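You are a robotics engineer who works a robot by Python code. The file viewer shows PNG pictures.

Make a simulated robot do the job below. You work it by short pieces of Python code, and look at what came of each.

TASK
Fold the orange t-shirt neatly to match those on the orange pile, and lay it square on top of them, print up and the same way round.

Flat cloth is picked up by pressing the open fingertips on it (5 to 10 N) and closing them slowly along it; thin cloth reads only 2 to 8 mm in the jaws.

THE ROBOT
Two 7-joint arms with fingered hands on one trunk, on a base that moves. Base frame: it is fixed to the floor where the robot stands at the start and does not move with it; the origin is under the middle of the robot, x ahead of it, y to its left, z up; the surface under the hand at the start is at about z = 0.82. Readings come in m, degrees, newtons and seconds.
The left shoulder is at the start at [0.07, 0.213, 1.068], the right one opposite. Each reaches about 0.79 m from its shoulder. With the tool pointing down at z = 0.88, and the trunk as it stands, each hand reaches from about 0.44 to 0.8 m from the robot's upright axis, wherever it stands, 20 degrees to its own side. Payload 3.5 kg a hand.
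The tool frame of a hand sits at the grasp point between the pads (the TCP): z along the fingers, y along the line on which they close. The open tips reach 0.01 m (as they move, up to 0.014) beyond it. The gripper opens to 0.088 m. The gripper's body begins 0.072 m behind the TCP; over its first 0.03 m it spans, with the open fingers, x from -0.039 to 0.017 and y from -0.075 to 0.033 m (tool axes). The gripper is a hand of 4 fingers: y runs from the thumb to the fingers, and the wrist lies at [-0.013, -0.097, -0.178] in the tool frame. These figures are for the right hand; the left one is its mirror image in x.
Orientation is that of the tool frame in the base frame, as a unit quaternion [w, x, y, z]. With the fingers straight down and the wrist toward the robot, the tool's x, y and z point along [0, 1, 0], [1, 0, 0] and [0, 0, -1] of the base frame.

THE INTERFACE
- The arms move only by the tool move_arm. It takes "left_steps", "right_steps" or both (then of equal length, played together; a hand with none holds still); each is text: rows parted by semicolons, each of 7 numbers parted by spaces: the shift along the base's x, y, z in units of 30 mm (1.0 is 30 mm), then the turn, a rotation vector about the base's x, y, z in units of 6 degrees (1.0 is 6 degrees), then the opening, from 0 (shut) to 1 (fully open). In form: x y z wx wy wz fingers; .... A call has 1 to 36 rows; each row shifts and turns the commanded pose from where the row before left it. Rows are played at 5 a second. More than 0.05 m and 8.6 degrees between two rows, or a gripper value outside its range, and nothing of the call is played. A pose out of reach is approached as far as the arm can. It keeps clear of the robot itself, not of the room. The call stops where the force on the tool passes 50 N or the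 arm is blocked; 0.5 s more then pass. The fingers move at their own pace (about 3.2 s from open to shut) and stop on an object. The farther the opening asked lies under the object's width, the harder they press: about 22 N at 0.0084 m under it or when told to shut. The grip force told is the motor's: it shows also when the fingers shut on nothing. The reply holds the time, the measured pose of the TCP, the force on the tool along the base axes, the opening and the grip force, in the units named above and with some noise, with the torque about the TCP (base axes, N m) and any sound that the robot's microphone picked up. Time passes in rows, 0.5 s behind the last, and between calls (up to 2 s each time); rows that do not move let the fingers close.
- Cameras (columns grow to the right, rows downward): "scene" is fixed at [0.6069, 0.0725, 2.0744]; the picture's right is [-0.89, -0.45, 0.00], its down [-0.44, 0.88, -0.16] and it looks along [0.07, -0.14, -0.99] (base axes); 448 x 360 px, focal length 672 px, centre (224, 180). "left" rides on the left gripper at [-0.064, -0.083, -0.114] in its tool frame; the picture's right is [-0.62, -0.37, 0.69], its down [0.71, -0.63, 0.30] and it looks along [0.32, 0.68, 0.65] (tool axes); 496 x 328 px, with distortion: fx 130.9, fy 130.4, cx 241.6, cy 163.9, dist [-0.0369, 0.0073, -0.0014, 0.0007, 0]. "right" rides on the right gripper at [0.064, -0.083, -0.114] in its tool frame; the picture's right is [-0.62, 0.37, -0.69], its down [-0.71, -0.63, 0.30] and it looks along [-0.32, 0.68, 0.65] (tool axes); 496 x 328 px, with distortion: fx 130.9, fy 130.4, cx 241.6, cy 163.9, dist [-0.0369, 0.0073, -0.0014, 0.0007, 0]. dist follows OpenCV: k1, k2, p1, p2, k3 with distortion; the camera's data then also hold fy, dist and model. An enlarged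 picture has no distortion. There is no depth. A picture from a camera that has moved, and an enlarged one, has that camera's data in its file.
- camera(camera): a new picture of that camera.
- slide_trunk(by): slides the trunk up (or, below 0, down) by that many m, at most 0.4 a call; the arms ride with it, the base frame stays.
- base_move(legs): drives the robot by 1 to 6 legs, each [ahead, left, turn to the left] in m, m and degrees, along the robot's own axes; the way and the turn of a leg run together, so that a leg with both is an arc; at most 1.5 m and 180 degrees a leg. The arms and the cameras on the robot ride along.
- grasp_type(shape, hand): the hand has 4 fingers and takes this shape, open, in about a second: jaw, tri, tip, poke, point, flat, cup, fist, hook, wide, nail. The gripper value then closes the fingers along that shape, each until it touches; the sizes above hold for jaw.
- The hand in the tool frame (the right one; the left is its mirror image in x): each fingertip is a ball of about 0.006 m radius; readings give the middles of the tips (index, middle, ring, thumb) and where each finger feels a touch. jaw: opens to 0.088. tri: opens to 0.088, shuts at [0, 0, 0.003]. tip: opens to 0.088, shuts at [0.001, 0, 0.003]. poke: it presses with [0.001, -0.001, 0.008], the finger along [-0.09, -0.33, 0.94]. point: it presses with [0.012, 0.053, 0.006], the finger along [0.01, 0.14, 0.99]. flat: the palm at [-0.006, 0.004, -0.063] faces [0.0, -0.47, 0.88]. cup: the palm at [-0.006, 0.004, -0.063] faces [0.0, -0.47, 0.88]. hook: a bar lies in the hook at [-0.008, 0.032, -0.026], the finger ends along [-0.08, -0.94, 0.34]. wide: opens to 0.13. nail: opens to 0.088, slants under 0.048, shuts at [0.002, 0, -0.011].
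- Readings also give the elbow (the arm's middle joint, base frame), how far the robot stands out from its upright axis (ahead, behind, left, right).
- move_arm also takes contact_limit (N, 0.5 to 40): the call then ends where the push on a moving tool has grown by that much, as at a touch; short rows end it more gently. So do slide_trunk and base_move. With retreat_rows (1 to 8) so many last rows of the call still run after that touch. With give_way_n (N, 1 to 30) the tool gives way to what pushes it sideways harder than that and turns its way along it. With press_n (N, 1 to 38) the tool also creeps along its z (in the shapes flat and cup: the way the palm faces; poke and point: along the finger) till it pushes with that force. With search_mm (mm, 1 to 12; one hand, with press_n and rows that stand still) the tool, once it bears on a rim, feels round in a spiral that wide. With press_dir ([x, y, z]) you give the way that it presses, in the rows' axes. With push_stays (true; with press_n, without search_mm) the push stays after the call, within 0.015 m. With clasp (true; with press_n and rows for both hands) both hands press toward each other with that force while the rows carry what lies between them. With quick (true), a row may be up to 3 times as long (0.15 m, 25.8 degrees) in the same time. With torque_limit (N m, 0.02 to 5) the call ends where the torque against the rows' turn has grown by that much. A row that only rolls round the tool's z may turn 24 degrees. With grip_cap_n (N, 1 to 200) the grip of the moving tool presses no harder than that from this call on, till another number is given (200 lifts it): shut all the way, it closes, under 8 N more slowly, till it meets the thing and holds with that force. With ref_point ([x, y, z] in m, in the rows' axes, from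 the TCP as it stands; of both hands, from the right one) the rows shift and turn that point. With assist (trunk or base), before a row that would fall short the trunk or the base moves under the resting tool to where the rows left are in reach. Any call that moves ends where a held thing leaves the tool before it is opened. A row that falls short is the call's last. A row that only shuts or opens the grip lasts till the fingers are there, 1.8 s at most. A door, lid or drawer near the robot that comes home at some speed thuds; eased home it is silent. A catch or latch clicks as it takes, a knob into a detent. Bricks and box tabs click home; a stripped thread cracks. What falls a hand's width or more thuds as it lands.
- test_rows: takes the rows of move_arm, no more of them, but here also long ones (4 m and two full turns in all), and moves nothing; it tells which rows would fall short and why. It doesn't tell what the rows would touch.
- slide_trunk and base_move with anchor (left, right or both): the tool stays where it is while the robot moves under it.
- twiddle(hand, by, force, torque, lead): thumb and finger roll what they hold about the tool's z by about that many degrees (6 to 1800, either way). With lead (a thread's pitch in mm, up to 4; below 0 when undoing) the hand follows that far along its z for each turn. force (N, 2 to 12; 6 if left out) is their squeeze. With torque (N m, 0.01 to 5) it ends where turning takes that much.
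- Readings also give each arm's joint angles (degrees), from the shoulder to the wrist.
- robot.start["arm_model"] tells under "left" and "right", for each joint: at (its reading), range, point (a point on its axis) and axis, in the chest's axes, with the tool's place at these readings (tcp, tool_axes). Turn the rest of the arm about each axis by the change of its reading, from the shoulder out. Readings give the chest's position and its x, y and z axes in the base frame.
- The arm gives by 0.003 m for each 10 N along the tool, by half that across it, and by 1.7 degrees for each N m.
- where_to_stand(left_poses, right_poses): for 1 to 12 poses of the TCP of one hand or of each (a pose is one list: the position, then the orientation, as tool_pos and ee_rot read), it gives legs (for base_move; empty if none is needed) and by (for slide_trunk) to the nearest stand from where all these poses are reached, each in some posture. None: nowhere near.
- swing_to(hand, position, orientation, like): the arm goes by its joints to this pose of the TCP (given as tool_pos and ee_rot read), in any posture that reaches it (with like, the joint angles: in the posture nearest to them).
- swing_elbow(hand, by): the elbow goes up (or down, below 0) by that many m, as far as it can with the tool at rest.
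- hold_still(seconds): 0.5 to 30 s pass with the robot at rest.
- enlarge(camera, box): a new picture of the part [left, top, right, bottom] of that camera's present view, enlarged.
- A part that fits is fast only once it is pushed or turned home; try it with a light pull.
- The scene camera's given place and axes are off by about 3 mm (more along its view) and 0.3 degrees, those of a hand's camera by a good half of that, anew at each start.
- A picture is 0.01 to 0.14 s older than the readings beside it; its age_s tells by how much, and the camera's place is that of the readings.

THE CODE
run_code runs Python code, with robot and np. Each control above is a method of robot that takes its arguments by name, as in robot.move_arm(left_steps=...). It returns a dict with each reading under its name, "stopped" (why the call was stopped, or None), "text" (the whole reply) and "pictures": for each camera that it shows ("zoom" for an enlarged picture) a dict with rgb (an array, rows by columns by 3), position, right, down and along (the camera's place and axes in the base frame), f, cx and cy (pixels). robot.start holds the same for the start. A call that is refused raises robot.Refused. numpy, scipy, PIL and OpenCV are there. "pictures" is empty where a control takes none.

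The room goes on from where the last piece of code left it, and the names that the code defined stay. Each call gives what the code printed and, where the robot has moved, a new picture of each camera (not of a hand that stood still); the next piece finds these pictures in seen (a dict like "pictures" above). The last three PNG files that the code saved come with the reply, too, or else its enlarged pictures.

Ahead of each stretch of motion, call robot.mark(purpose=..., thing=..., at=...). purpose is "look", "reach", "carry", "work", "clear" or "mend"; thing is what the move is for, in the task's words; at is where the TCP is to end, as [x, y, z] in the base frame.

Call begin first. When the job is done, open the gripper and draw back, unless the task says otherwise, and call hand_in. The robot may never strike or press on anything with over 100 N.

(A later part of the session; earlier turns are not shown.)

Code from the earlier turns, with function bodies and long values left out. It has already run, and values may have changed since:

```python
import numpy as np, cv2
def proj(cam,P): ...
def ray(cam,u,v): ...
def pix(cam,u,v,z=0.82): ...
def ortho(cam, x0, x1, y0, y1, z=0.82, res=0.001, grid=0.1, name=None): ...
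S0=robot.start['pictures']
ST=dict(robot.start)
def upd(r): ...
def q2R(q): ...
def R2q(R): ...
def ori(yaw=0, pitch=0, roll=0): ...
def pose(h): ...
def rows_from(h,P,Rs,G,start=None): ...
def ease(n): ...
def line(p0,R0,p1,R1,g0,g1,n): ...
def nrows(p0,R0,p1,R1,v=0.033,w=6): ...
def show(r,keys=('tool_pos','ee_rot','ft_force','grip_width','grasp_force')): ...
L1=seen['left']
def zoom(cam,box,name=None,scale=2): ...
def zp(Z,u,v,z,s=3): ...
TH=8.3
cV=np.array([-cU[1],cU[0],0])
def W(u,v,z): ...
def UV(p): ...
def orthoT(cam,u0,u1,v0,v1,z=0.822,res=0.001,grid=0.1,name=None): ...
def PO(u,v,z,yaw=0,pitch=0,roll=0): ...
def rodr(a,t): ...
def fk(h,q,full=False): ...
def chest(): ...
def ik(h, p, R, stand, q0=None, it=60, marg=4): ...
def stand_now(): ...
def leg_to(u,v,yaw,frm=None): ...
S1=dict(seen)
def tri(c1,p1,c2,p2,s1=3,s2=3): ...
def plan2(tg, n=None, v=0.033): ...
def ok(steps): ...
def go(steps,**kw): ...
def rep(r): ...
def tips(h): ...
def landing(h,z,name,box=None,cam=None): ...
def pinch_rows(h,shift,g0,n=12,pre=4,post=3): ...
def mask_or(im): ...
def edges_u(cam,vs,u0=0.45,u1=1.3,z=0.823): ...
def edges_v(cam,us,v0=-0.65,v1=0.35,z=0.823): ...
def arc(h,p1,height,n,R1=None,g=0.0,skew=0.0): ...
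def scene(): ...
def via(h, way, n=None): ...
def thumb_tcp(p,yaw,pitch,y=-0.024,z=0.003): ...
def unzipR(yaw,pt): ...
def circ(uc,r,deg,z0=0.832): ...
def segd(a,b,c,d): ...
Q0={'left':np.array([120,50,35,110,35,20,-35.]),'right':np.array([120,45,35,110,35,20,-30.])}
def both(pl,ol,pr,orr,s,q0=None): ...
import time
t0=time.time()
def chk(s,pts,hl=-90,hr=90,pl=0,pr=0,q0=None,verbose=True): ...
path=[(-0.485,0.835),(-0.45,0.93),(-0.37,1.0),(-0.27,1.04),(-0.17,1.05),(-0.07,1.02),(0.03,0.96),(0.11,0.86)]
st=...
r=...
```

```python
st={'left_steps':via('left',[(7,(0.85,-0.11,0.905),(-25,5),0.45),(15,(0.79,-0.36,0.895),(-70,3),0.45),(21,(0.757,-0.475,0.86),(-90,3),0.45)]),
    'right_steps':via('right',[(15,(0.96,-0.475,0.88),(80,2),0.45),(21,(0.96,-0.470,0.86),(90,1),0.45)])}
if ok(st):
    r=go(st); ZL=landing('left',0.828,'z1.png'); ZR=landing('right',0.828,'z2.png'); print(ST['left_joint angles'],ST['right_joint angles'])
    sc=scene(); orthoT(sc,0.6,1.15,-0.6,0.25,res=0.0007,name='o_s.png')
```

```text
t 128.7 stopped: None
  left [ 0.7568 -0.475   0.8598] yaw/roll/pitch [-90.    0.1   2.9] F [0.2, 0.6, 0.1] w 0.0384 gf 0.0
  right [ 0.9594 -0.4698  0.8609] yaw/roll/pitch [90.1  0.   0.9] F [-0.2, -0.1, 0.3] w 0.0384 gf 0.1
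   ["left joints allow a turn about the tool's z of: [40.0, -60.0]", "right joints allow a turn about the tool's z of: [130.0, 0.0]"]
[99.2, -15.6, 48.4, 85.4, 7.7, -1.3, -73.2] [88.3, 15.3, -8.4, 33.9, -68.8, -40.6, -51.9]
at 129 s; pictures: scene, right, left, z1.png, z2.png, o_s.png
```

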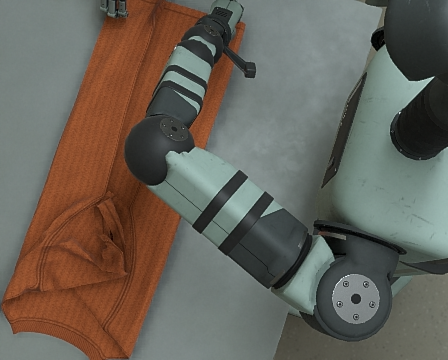

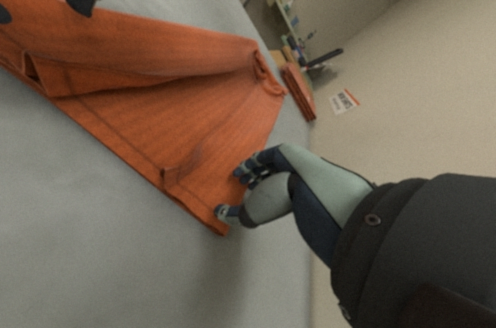

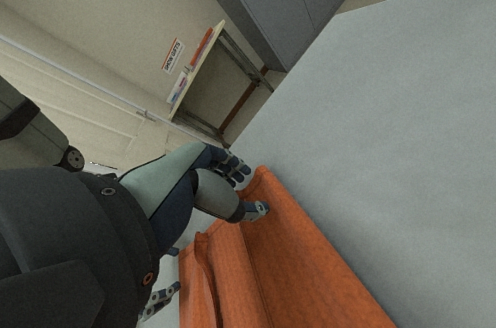

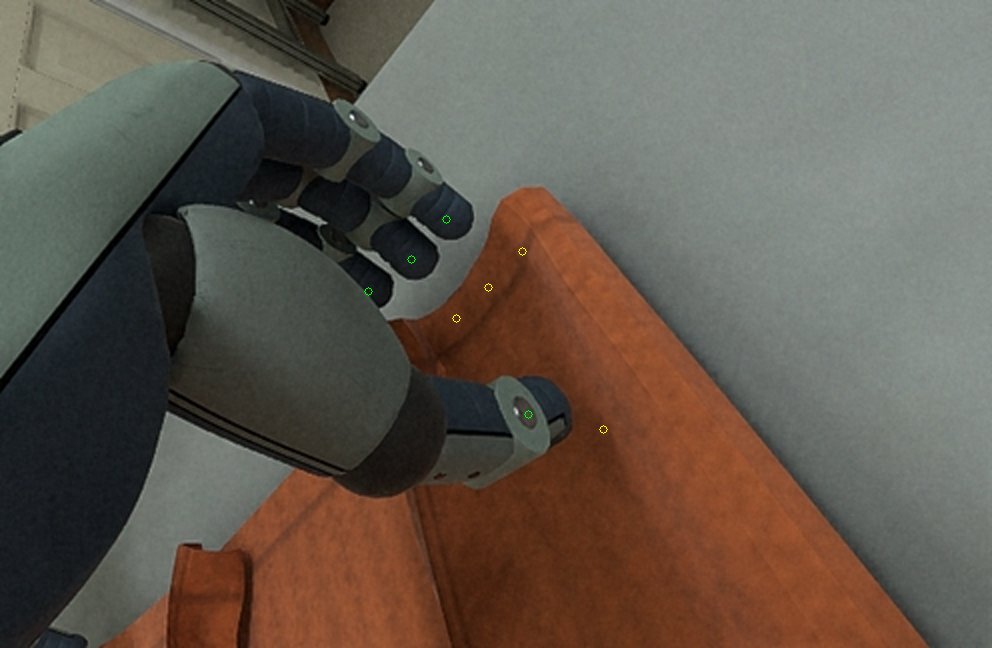

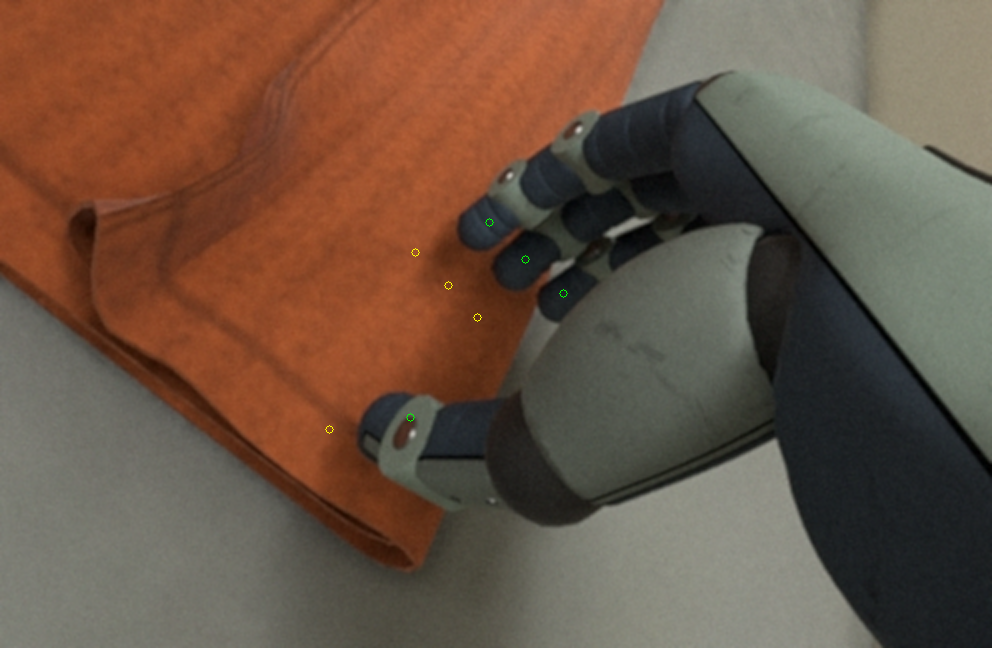

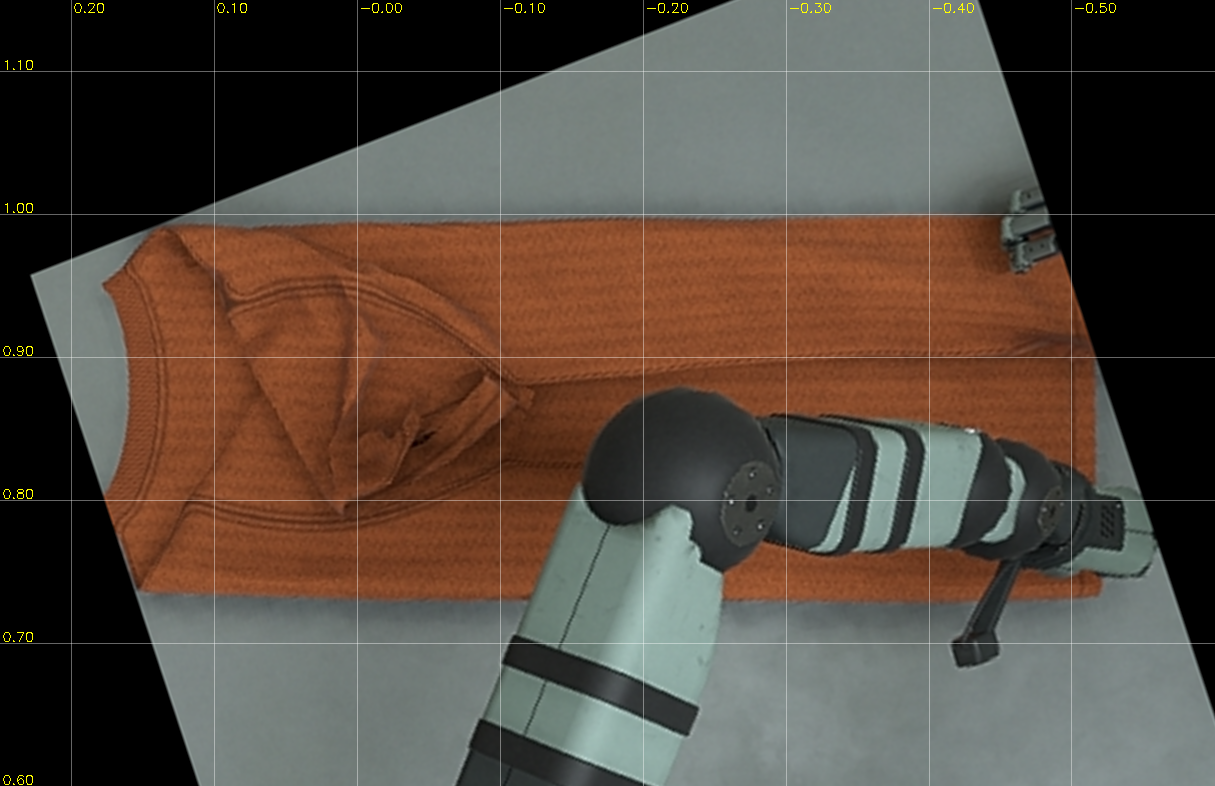

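```python
Zo=zoom('left',[150,15,240,115],'z1.png',3); Zp=zoom('right',[245,20,370,135],'z2.png',3)
```

```text
at 129 s; pictures: z1.png, z2.png
```

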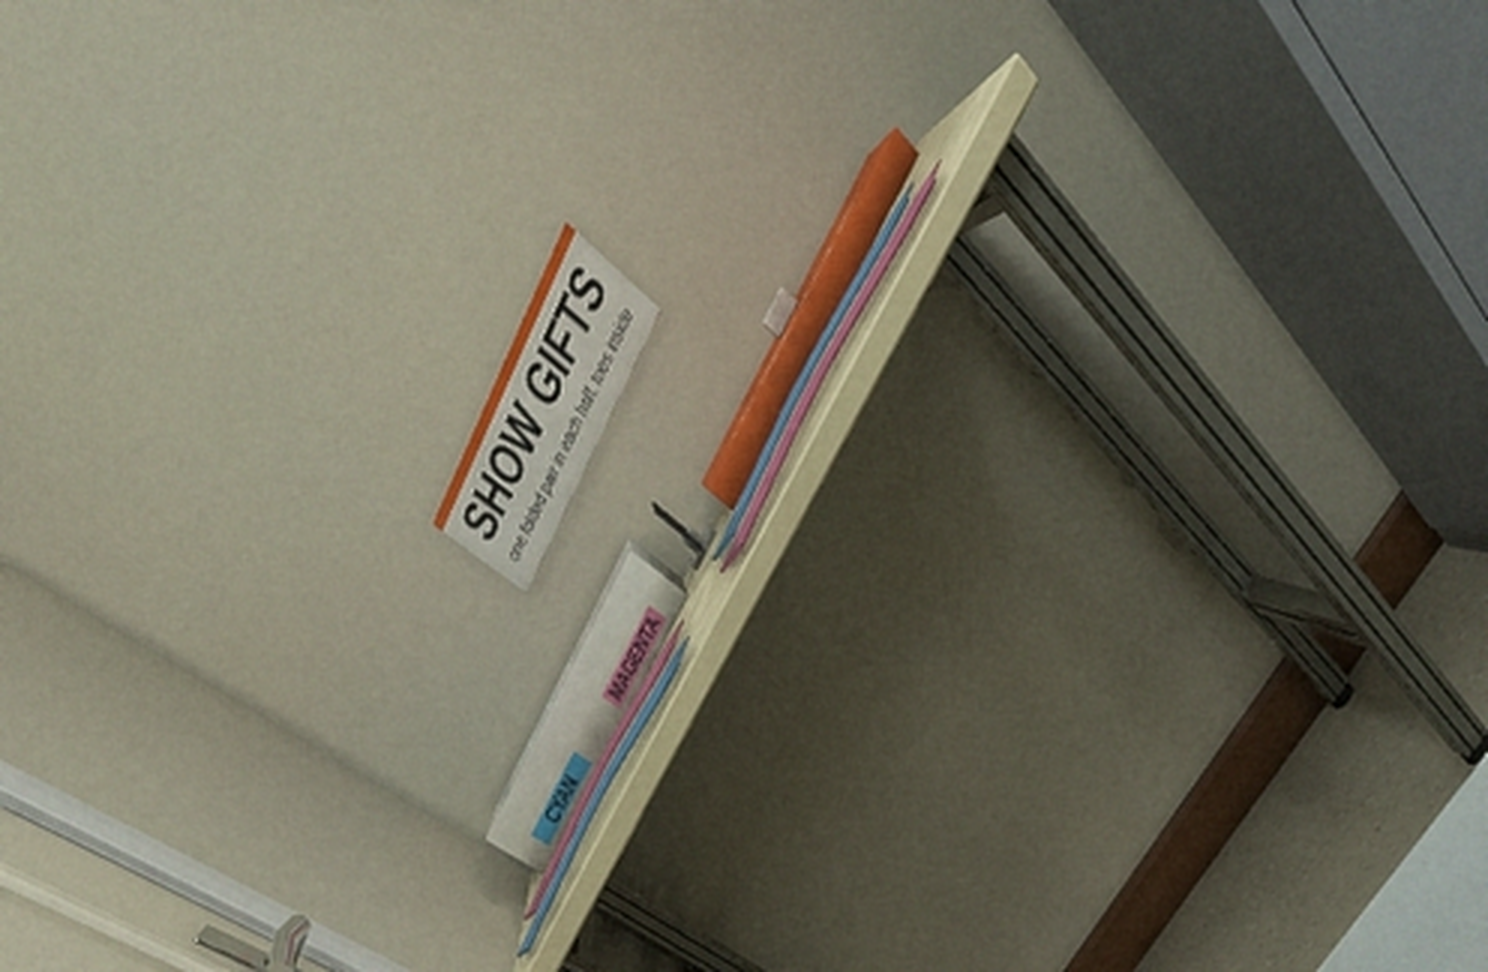

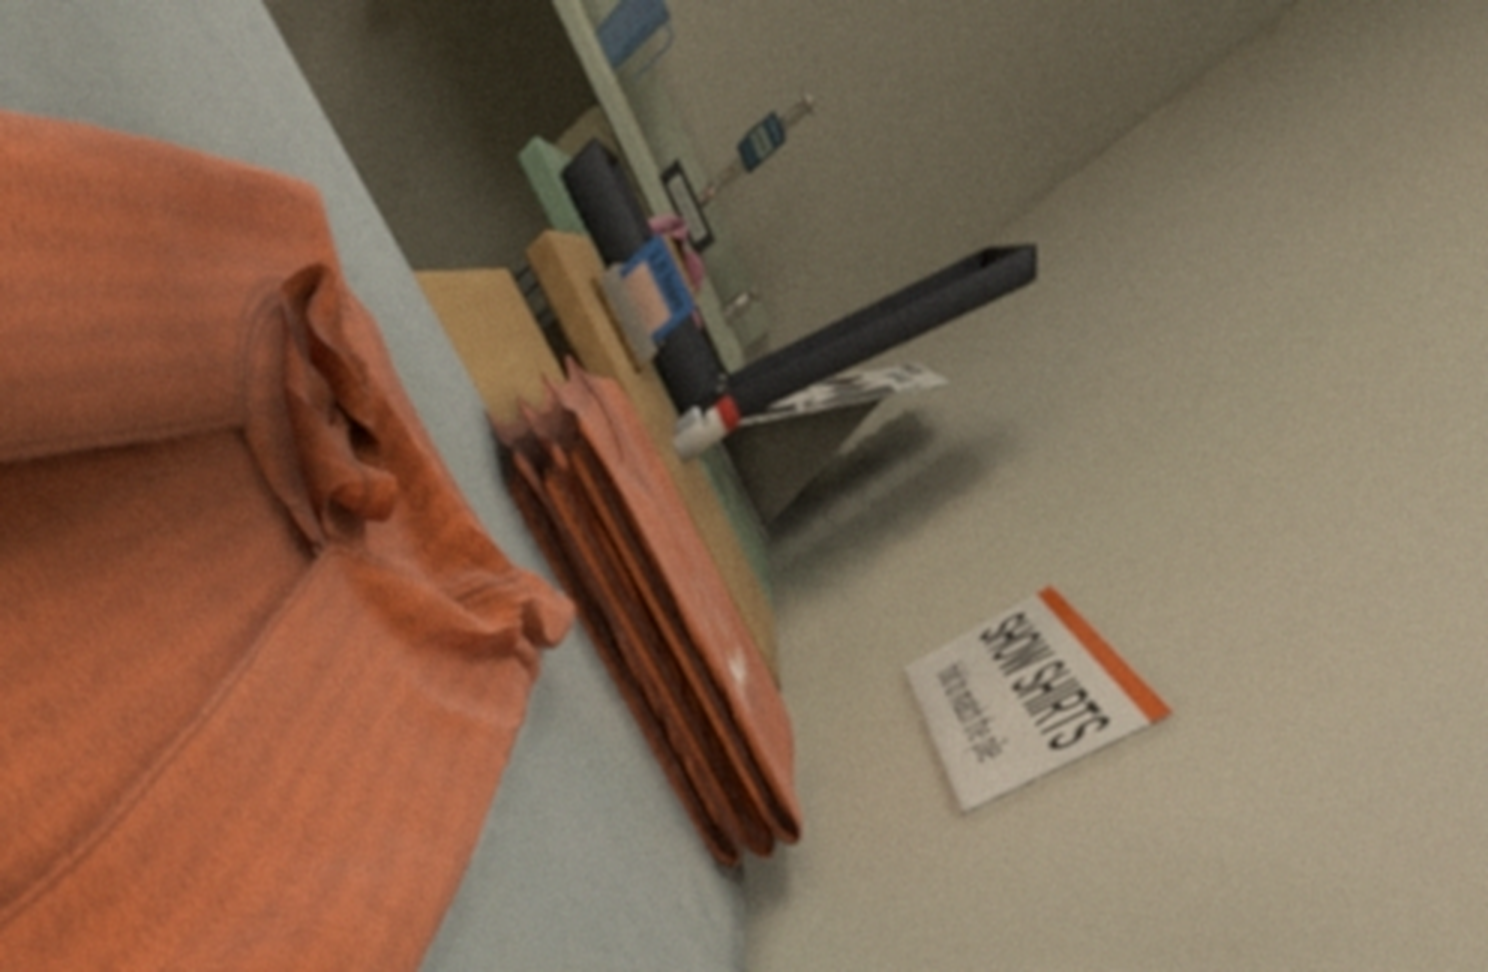

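```python
r=go(plan2({'left':(W(0.758,-0.475,0.828),ori(TH-90,3),0.45),'right':(W(0.96,-0.473,0.829),ori(TH+90,1),0.45)},n=6),contact_limit=3)
robot.mark(purpose='work',thing='pinch the hem corners of the orange t-shirt',at=W(0.758,-0.475,0.832).tolist())
st={'left_steps':pinch_rows('left',0.0*cV,0.45,n=12),'right_steps':pinch_rows('right',0.004*cV,0.45,n=12)}
r=go(st,press_n=8); print(ST['left_fingertips'],ST['right_fingertips'])
ZL=zoom('left',[200,130,320,250],'z1.png',2); ZR=zoom('right',[140,120,290,250],'z2.png',2)
sc=scene(); orthoT(sc,0.6,1.15,-0.6,0.25,res=0.0007,name='o_s.png')
```

```text
t 130.7 stopped: stopped in row 6 (left hand): the force on the tool changed by as much as was asked; the commanded pose now lies on the row's line, as far along as the tool got
  left [ 0.7575 -0.4756  0.8342] yaw/roll/pitch [-90.    0.1   2.8] F [0.7, 0.3, 1.7] w 0.0396 gf 0.0
  right [ 0.9604 -0.4722  0.8353] yaw/roll/pitch [90.   0.1  0.8] F [0.0, 0.3, 2.1] w 0.0396 gf 0.0
   ["left joints allow a turn about the tool's z of: [40.0, -60.0]", "right joints allow a turn about the tool's z of: [0.0, -20.0]", "stopped in row 6 (left hand): the force on the tool changed by as much as was asked; the commanded pose now lies on the row's line, as far along as the tool got"]
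t 136.4 stopped: None
  left [ 0.7568 -0.4764  0.8313] yaw/roll/pitch [-90.2  -0.4   3.3] F [0.3, 1.4, 8.9] w 0.0089 gf 21.7
  right [ 0.9613 -0.4679  0.8334] yaw/roll/pitch [90.  -0.2  1.5] F [1.1, -0.1, 8.5] w 0.0067 gf 21.9
   ["left joints allow a turn about the tool's z of: [40.0, -60.0]", "right joints allow a turn about the tool's z of: [0.0, -20.0]"]
[[-0.004, 0.0111, 0.0027], [0.0087, 0.0081, 0.0024], [0.0247, 0.0071, 0.0012], [-0.001, -0.0048, 0.0008]] [[0.0069, 0.0086, 0.0028], [-0.0097, 0.0086, 0.0023], [-0.0226, 0.0076, 0.001], [0.0018, -0.0043, 0.0002]]
at 137 s; pictures: scene, right, left, z1.png, z2.png, o_s.png
```

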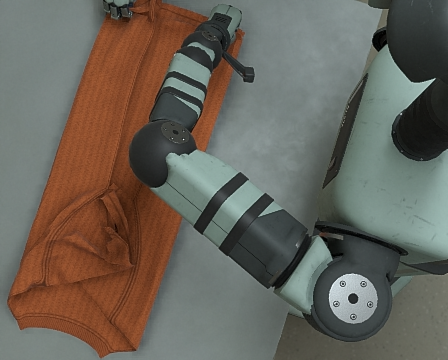

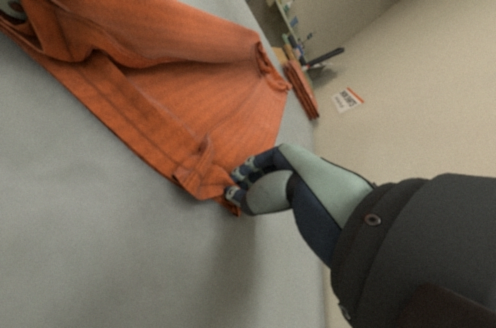

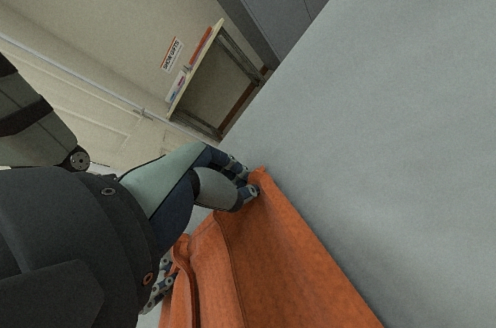

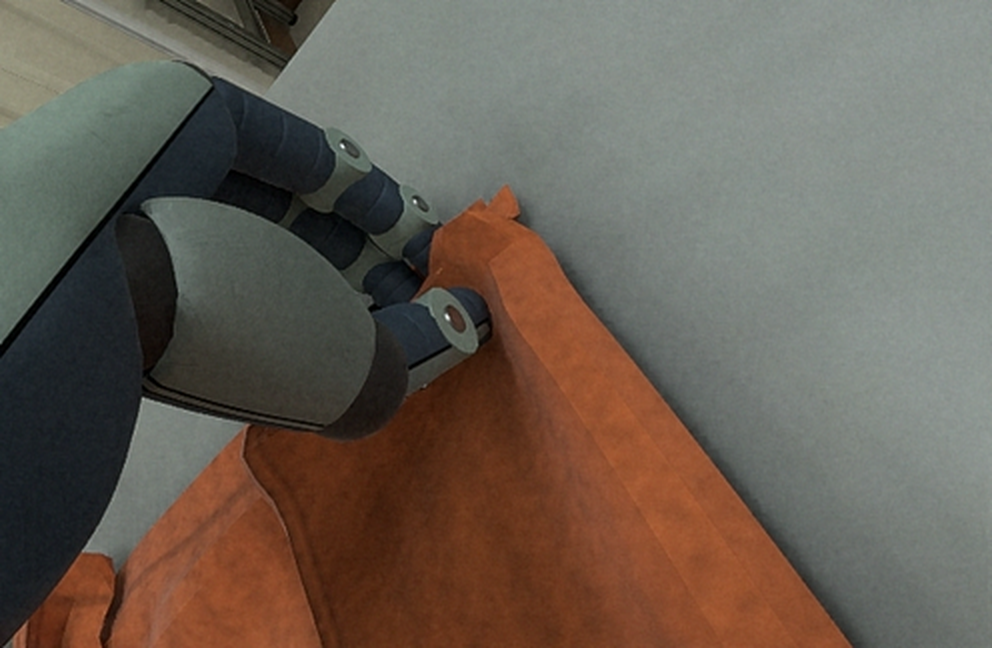

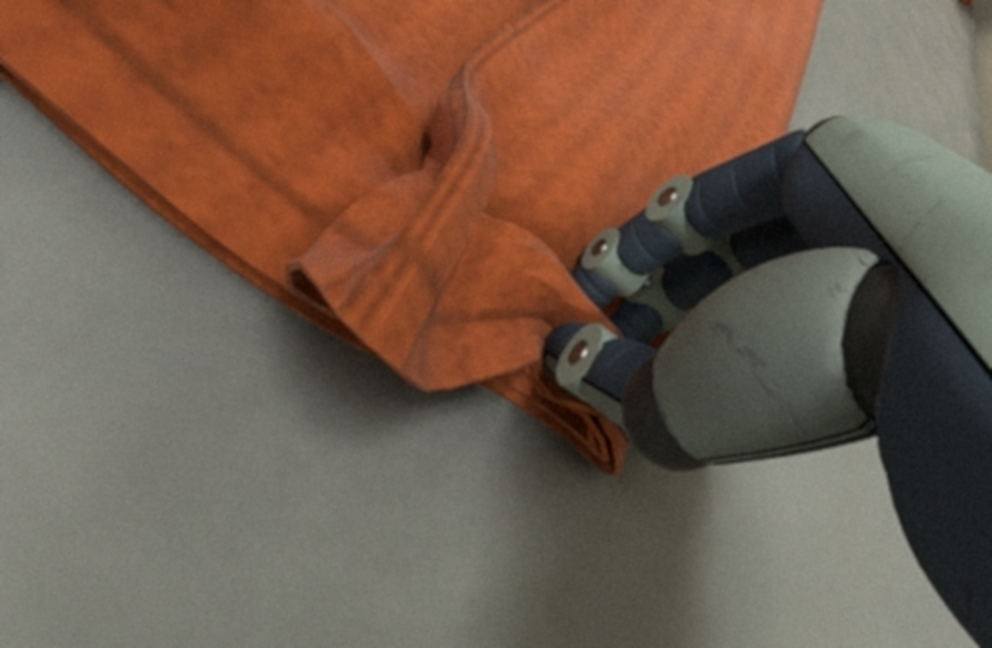

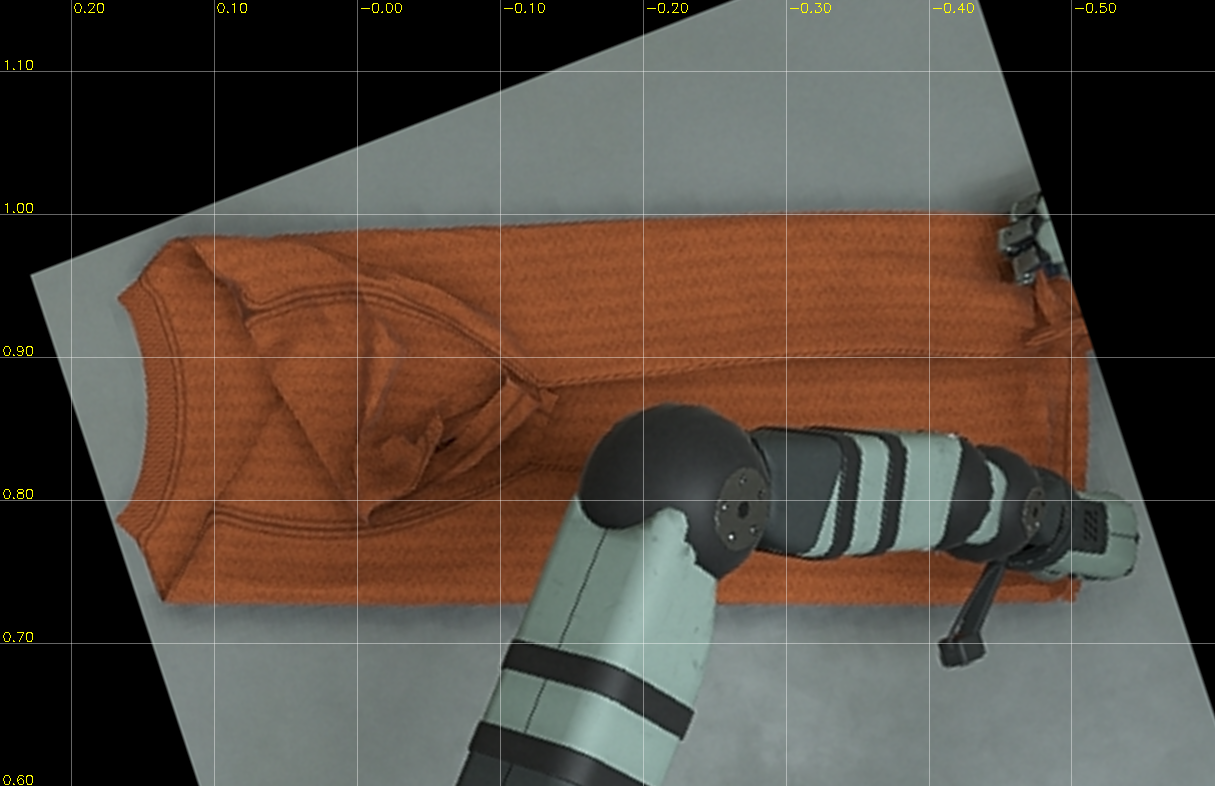

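```python
def ell(deg,R=0.28,H=0.20,vc=-0.19,z0=0.835): a=np.radians(deg); return vc-R*np.cos(a), z0+H*np.sin(a)
wl=[];wr=[]
for i,d in zip((4,8,12,16),(20,44,68,90)):
    v,z=ell(d); f=d/180
    wl.append((i,(0.757-0.006*f,v-0.004*(1-2*f),z),(-90,3+10*f),0)); wr.append((i,(0.961-0.007*f,v+0.002*(1-2*f),z),(90,1-10*f),0))
st={'left_steps':via('left',wl),'right_steps':via('right',wr)}
if ok(st):
    robot.mark(purpose='work',thing='fold the hem of the orange t-shirt up to the collar',at=W(0.752,0.09,0.86).tolist())
    r=go(st); print(ST['left_joint angles'],ST['right_joint angles'])
    sc=scene(); orthoT(sc,0.6,1.15,-0.6,0.25,res=0.0007,name='o_s.png')
    ZL=zoom('left',[140,100,400,328],'z1.png',2); ZR=zoom('right',[0,0,300,260],'z2.png',2)
```

```text
t 141.1 stopped: None
  left [ 0.7552 -0.1893  1.0324] yaw/roll/pitch [-89.8  -0.1   7.8] F [0.2, 0.6, -0.3] w 0.0031 gf 22.1
  right [ 0.9573 -0.1906  1.031 ] yaw/roll/pitch [90.   0.1 -4.4] F [-0.3, 0.1, 0.1] w 0.0062 gf 21.8
   ["left joints allow a turn about the tool's z of: [110.0, -40.0]", "right joints allow a turn about the tool's z of: [0.0, -20.0]"]
[135.7, 44.9, 38.7, 129.5, 12.4, -20.9, -91.0] [113.1, -16.5, -0.1, 43.1, -56.1, -42.4, -25.4]
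at 142 s; pictures: scene, right, left, o_s.png, z1.png, z2.png
```

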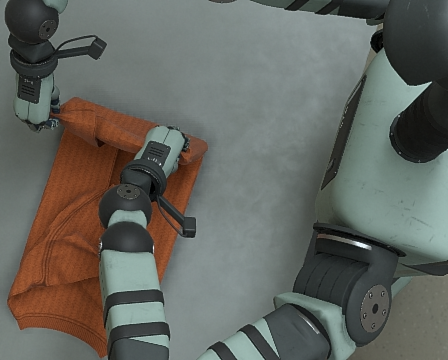

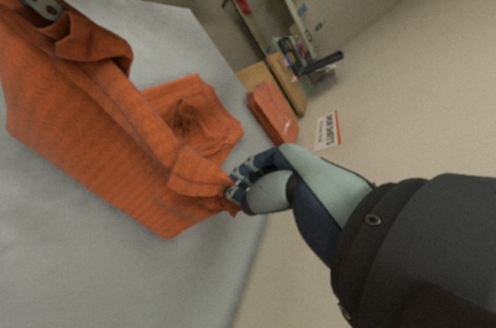

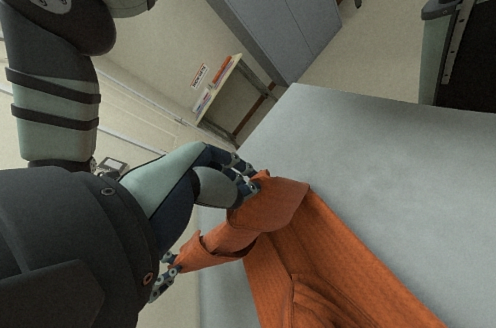

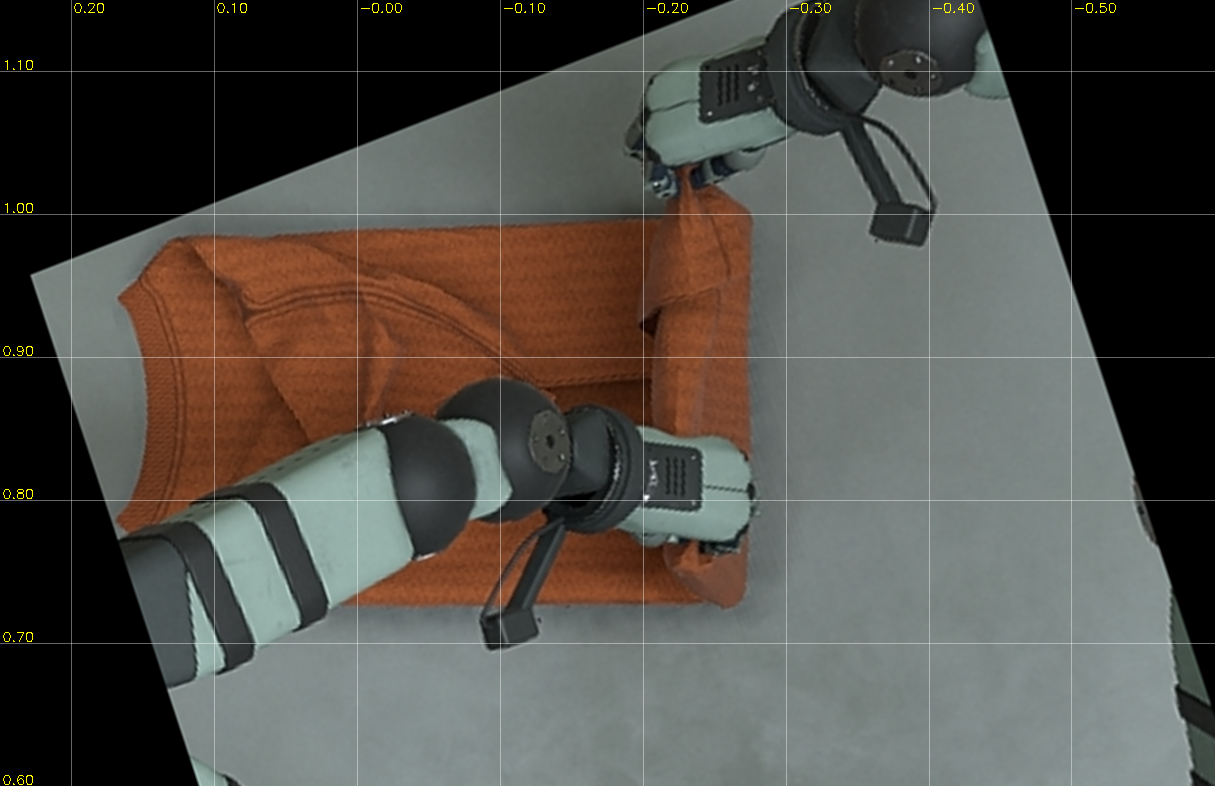

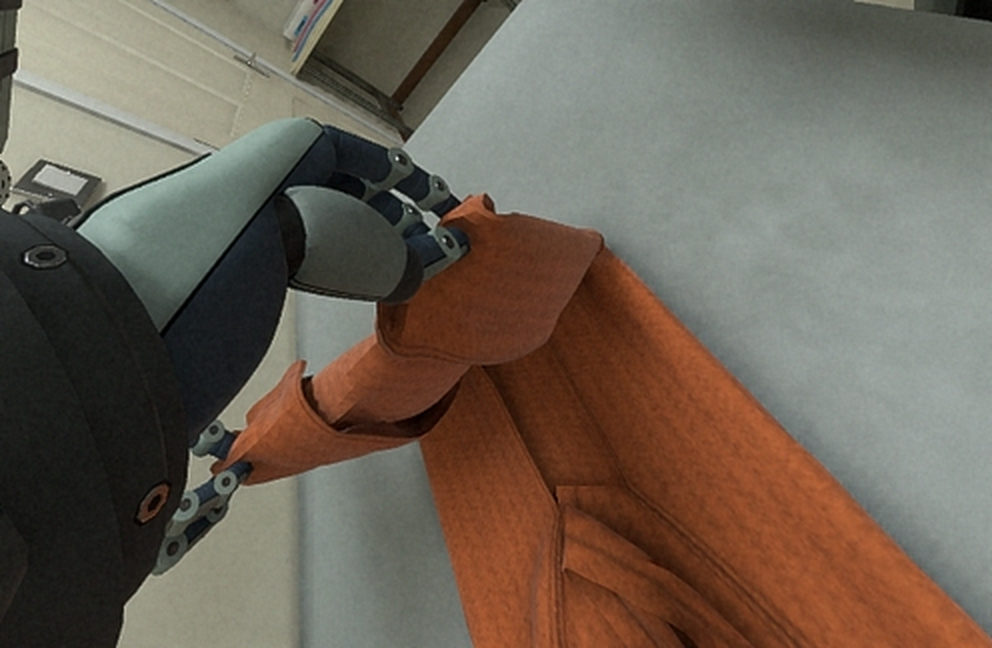

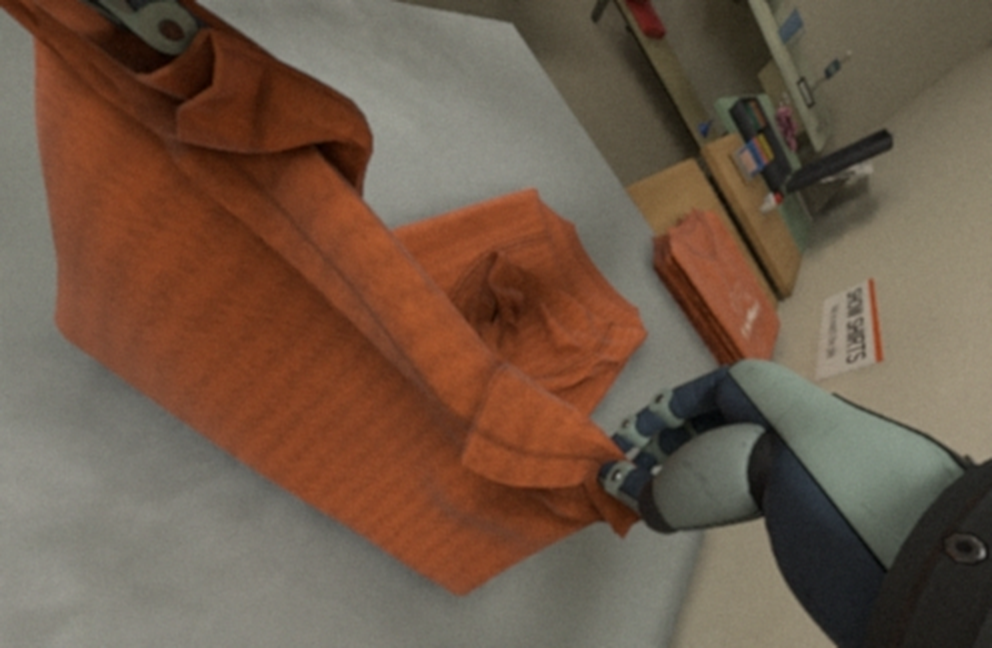

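```python
qc={h:np.array(ST[h+'_joint angles']) for h in('left','right')}
for s in[(0.41,-0.14,28,1.205),(0.41,-0.17,32,1.205),(0.41,-0.12,22,1.205),(0.41,-0.16,38,1.205),(0.40,-0.19,40,1.205)]:
    q=chk(s,[(-0.19,1.032),(-0.08,1.02),(0.02,0.965),(0.09,0.87)],pl=12,pr=-10,q0=qc); print('   ',q['left'].round(0),q['right'].round(0))
    q=chk(s,[(0.11,0.84),(0.11,1.0)],80,100,q0=Q0); print('   ',q['left'].round(0),q['right'].round(0))
    q=chk(s,[(0.11,1.1),(0.15,1.24)],80,100,45,45,q0=q); print('   ',q['left'].round(0),q['right'].round(0))
```

```text
(0.41, -0.14, 28, 1.205)  (-0.19,1.03):ok0.20 (-0.08,1.02):ok0.20 (0.02,0.96):ok0.20 (0.09,0.87):ok0.20
    [ 101.   19.   34.   86.   -6.  -45. -116.] [101. -14. -17.  54. -42. -20. -24.]
(0.41, -0.14, 28, 1.205)  (0.11,0.84):ok0.20 (0.11,1.00):ok0.20
    [127. -11.  58. 107.  80. -14.  66.] [112.  12.  41.  65.   9. -39. -77.]
(0.41, -0.14, 28, 1.205)  (0.11,1.10):L0.104 (0.15,1.24):L0.069
    [166. -19.  51. 116.  80. -19.  50.] [112.  30.  66.  69. -11. -36. -68.]
(0.41, -0.17, 32, 1.205)  (-0.19,1.03):ok0.20 (-0.08,1.02):ok0.20 (0.02,0.96):ok0.20 (0.09,0.87):ok0.20
    [  99.   15.   35.   78.   -6.  -52. -117.] [100. -12. -17.  52. -41. -21. -22.]
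(0.41, -0.17, 32, 1.205)  (0.11,0.84):ok0.20 (0.11,1.00):ok0.20
    [126. -10.  57. 103.  80. -11.  60.] [112.  13.  40.  64.  10. -38. -75.]
(0.41, -0.17, 32, 1.205)  (0.11,1.10):L0.098 (0.15,1.24):L0.051
    [166. -19.  50. 112.  80. -14.  48.] [113.  31.  64.  69. -11. -34. -68.]
(0.41, -0.12, 22, 1.205)  (-0.19,1.03):ok0.20 (-0.08,1.02):ok0.20 (0.02,0.96):ok0.20 (0.09,0.87):ok0.20
    [ 103.   25.   33.   94.   -5.  -39. -116.] [ 98. -16. -15.  47. -42. -24. -24.]
(0.41, -0.12, 22, 1.205)  (0.11,0.84):ok0.20 (0.11,1.00):ok0.20
    [128.  -8.  57. 112.  80. -16.  73.] [110.   6.  42.  60.   9. -42. -78.]
(0.41, -0.12, 22, 1.205)  (0.11,1.10):L0.102 (0.15,1.24):L0.068
    [166. -19.  45. 115.  80. -20.  53.] [109.  24.  70.  64. -11. -40. -69.]
(0.41, -0.16, 38, 1.205)  (-0.19,1.03):ok0.20 (-0.08,1.02):ok0.20 (0.02,0.96):ok0.20 (0.09,0.87):ok0.20
    [  97.    6.   37.   71.   -7.  -55. -115.] [105.  -8. -21.  66. -42. -13. -26.]
(0.41, -0.16, 38, 1.205)  (0.11,0.84):L0.007 (0.11,1.00):ok0.20
    [125. -18.  60.  96.  80. -11.  56.] [117.  24.  37.  75.  11. -33. -77.]
(0.41, -0.16, 38, 1.205)  (0.11,1.10):L0.112 (0.15,1.24):L0.062
    [166. -19.  56. 109.  80. -12.  45.] [119.  43.  58.  79. -12. -31. -68.]
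(0.4, -0.19, 40, 1.205)  (-0.19,1.03):ok0.20 (-0.08,1.02):ok0.20 (0.02,0.96):ok0.20 (0.09,0.87):ok0.20
    [  93.    4.   37.   60.   -7.  -64. -115.] [102.  -6. -20.  57. -41. -18. -22.]
(0.4, -0.19, 40, 1.205)  (0.11,0.84):ok0.20 (0.11,1.00):ok0.20
    [123. -16.  58.  91.  79.  -9.  48.] [114.  22.  37.  68.  10. -36. -75.]
(0.4, -0.19, 40, 1.205)  (0.11,1.10):L0.104 (0.15,1.24):L0.056
    [162. -19.  53. 104.  80.  -7.  42.] [117.  40.  59.  73. -12. -32. -67.]
at 142 s; pictures: none, as the robot has not moved
```

```python
r=upd(robot.base_move(legs=[leg_to(0.41,-0.16,30)],anchor='both')); rep(r); print(stand_now(),ST['left_joint angles'],ST['right_joint angles'])
```

```text
t 146.3 stopped: None
  left [ 0.7562 -0.1942  1.0314] yaw/roll/pitch [-90.3   0.    8. ] F [0.4, 0.4, -0.3] w 0.0031 gf 22.1
  right [ 0.9571 -0.1982  1.0306] yaw/roll/pitch [89.4  0.3 -4.7] F [-0.1, 0.4, 0.3] w 0.0062 gf 21.4
(np.float64(0.4106872398387508), np.float64(-0.1628914087164464), 29.7, 1.2061) [120.8, -5.8, 62.7, 101.1, 4.5, -25.4, -80.3] [136.5, 4.4, -43.1, 103.7, -66.1, -22.7, -59.5]
at 146 s; pictures: scene, right, left
```

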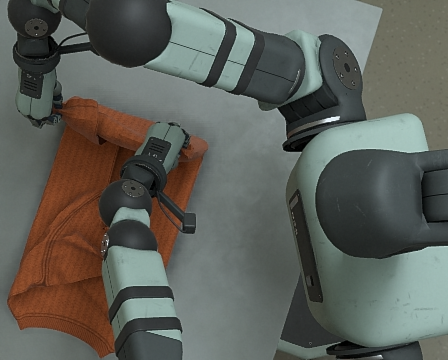

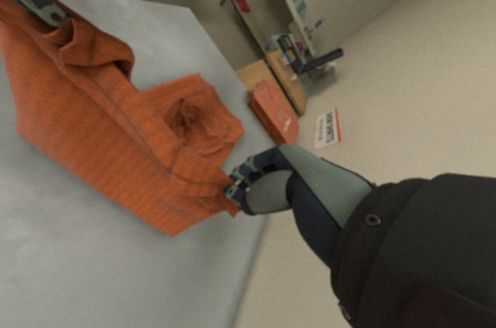

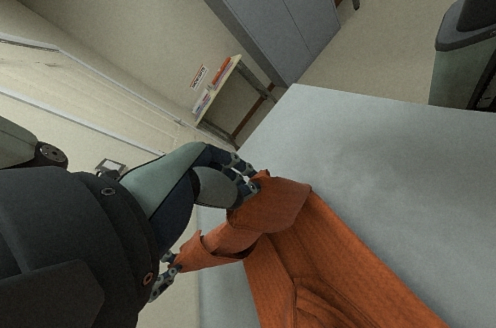

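```python
wl=[];wr=[]
for i,(v,z),f in zip((4,8,12,16),((-0.11,1.02),(-0.025,0.985),(0.04,0.935),(0.068,0.885)),(0.3,0.6,0.85,1)):
    wl.append((i,(0.755-0.003*f,v+0.003*f,z),(-90,8+17*f),0)); wr.append((i,(0.957-0.003*f,v-0.002*f,z),(90,-5-10*f),0))
st={'left_steps':via('left',wl),'right_steps':via('right',wr)}
if ok(st):
    r=go(st); print(ST['left_joint angles'],ST['right_joint angles'])
    sc=scene(); orthoT(sc,0.6,1.15,-0.45,0.25,res=0.0006,name='o_s.png'); edges_v(sc,[0.74,0.78,0.82,0.86,0.9,0.94,0.98],z=0.835)
    ZL=zoom('left',[140,100,400,328],'z1.png',2); ZR=zoom('right',[0,0,300,260],'z2.png',2)
```

```text
t 150.9 stopped: None
  left [0.751  0.0718 0.885 ] yaw/roll/pitch [-90.1   0.   25.3] F [-0.4, 0.1, -0.8] w 0.0029 gf 22.1
  right [0.9539 0.0676 0.8856] yaw/roll/pitch [ 89.8   0.  -14.7] F [-0.4, -0.3, 0.0] w 0.006 gf 21.9
   ["left joints allow a turn about the tool's z of: [100.0, -340.0]", "right joints allow a turn about the tool's z of: [20.0, -30.0]"]
[95.5, 24.8, 37.8, 84.2, -13.4, -54.7, -115.7] [107.4, -15.6, -14.7, 62.4, -38.0, -22.4, -25.3]
u=0.740 [(-0.19, 'in'), (0.052, 'out'), (0.057, 'in'), (0.1395, 'out')]
u=0.780 [(-0.1795, 'in'), (0.0445, 'out')]
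u=0.820 [(-0.145, 'in'), (0.149, 'out')]
u=0.860 [(-0.103, 'in'), (0.145, 'out')]
u=0.900 [(-0.0995, 'in'), (0.149, 'out')]
u=0.940 [(-0.073, 'in'), (-0.01, 'out'), (0.0195, 'in'), (0.1635, 'out')]
u=0.980 [(-0.188, 'in'), (-0.163, 'out'), (-0.044, 'in'), (0.012, 'out'), (0.0265, 'in'), (0.044, 'out')]
at 151 s; pictures: scene, right, left, o_s.png, z1.png, z2.png
```

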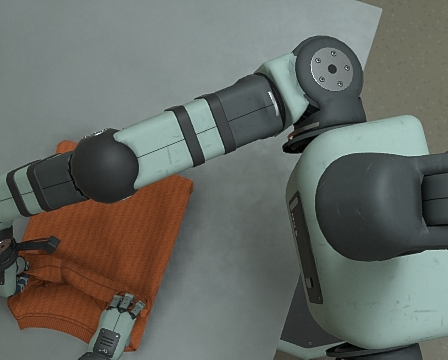

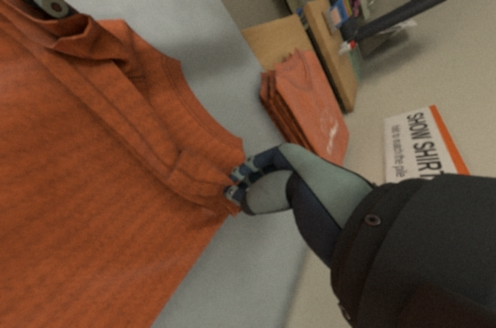

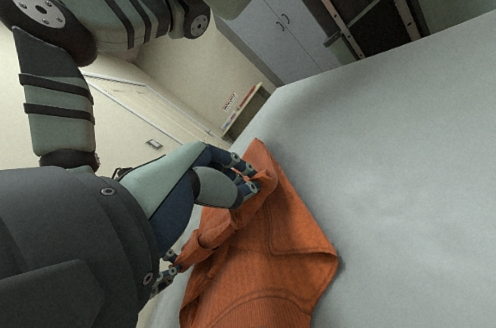

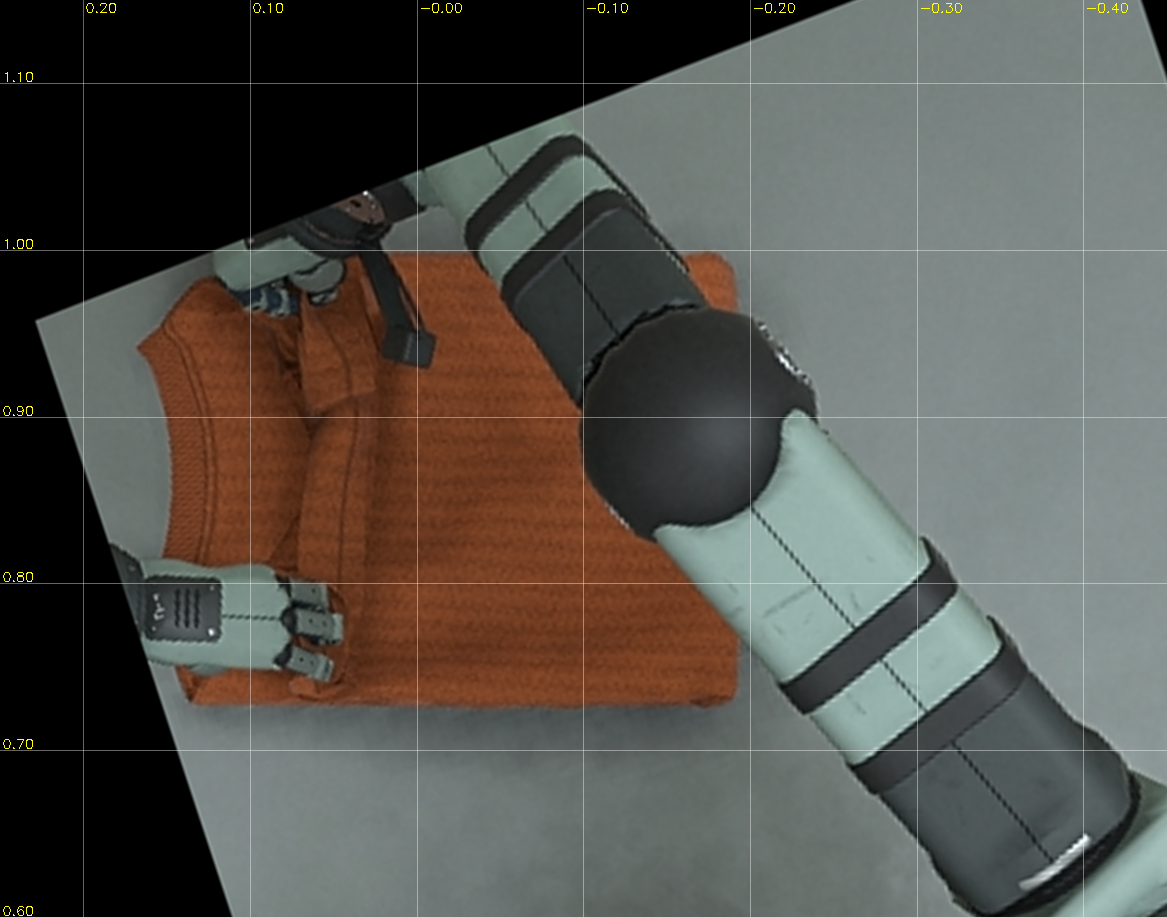

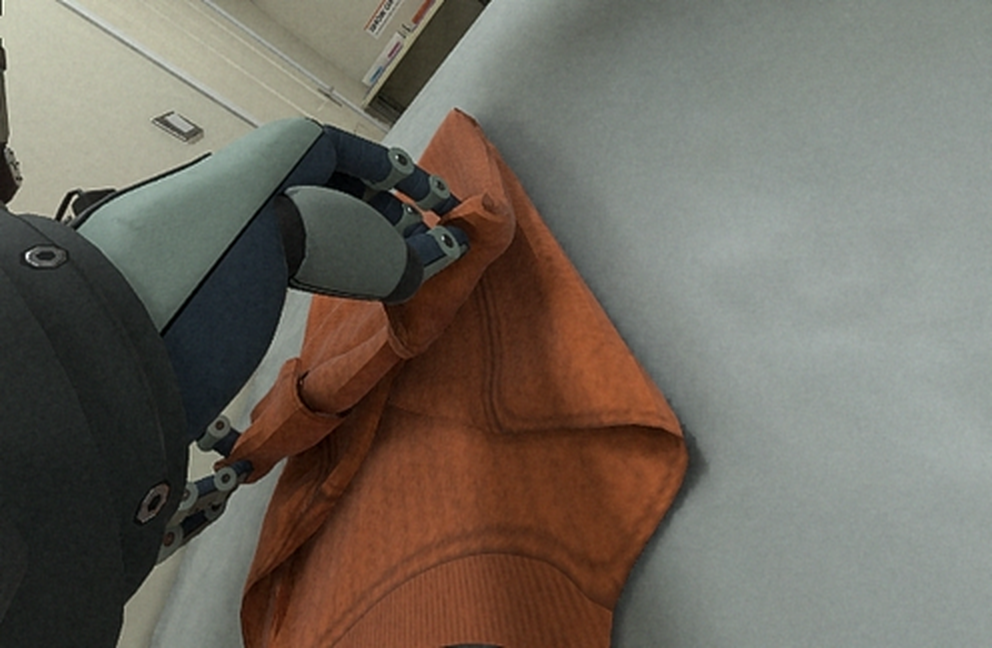

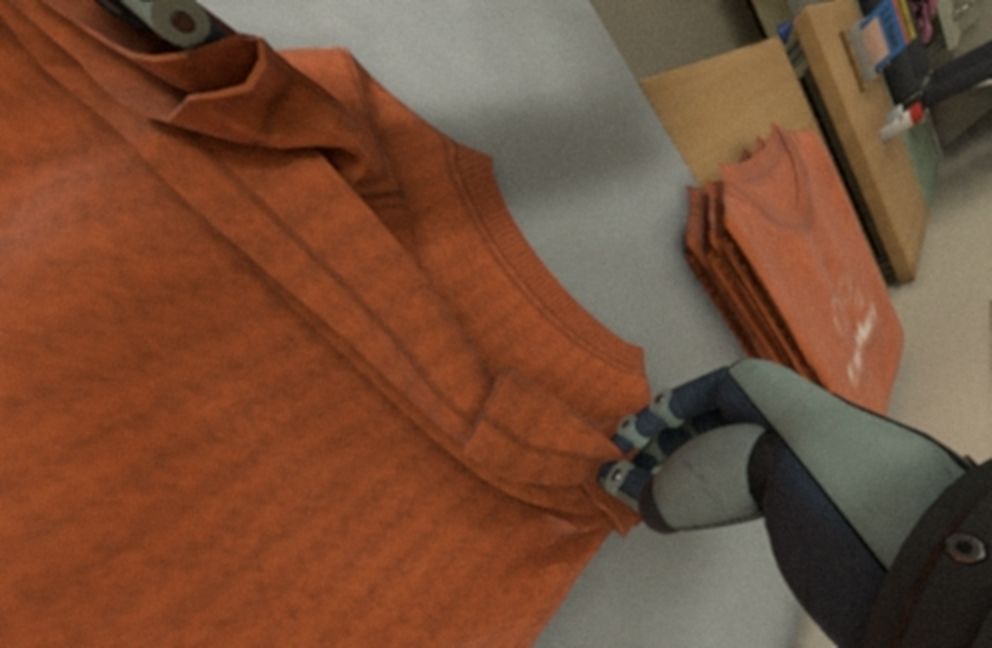

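```python
st={'left_steps':via('left',[(4,(0.752,0.075,0.859),(-90,25),0),(12,(0.752,0.100,0.860),(-90,0),0.42)]),
    'right_steps':via('right',[(4,(0.954,0.071,0.861),(90,-15),0),(12,(0.954,0.096,0.863),(90,5),0.42)])}
if ok(st):
    r=go(st)
    Zs=zoom('scene',[0,230,180,360],'z3.png',3)
    ZL=zoom('left',[160,120,340,300],'z1.png',2); ZR=zoom('right',[0,0,300,260],'z2.png',2)
```

```text
t 153.9 stopped: None
  left [0.7519 0.1002 0.86  ] yaw/roll/pitch [-90.   -0.1  -0.1] F [-0.2, 0.2, -0.4] w 0.0362 gf 0.1
  right [0.9538 0.0959 0.8633] yaw/roll/pitch [90.2 -0.2  4.8] F [-0.2, 0.1, 0.6] w 0.036 gf 0.0
   ["left joints allow a turn about the tool's z of: [70.0, -230.0]", "right joints allow a turn about the tool's z of: [80.0, -20.0]"]
at 154 s; pictures: scene, right, left, z3.png, z1.png, z2.png
```

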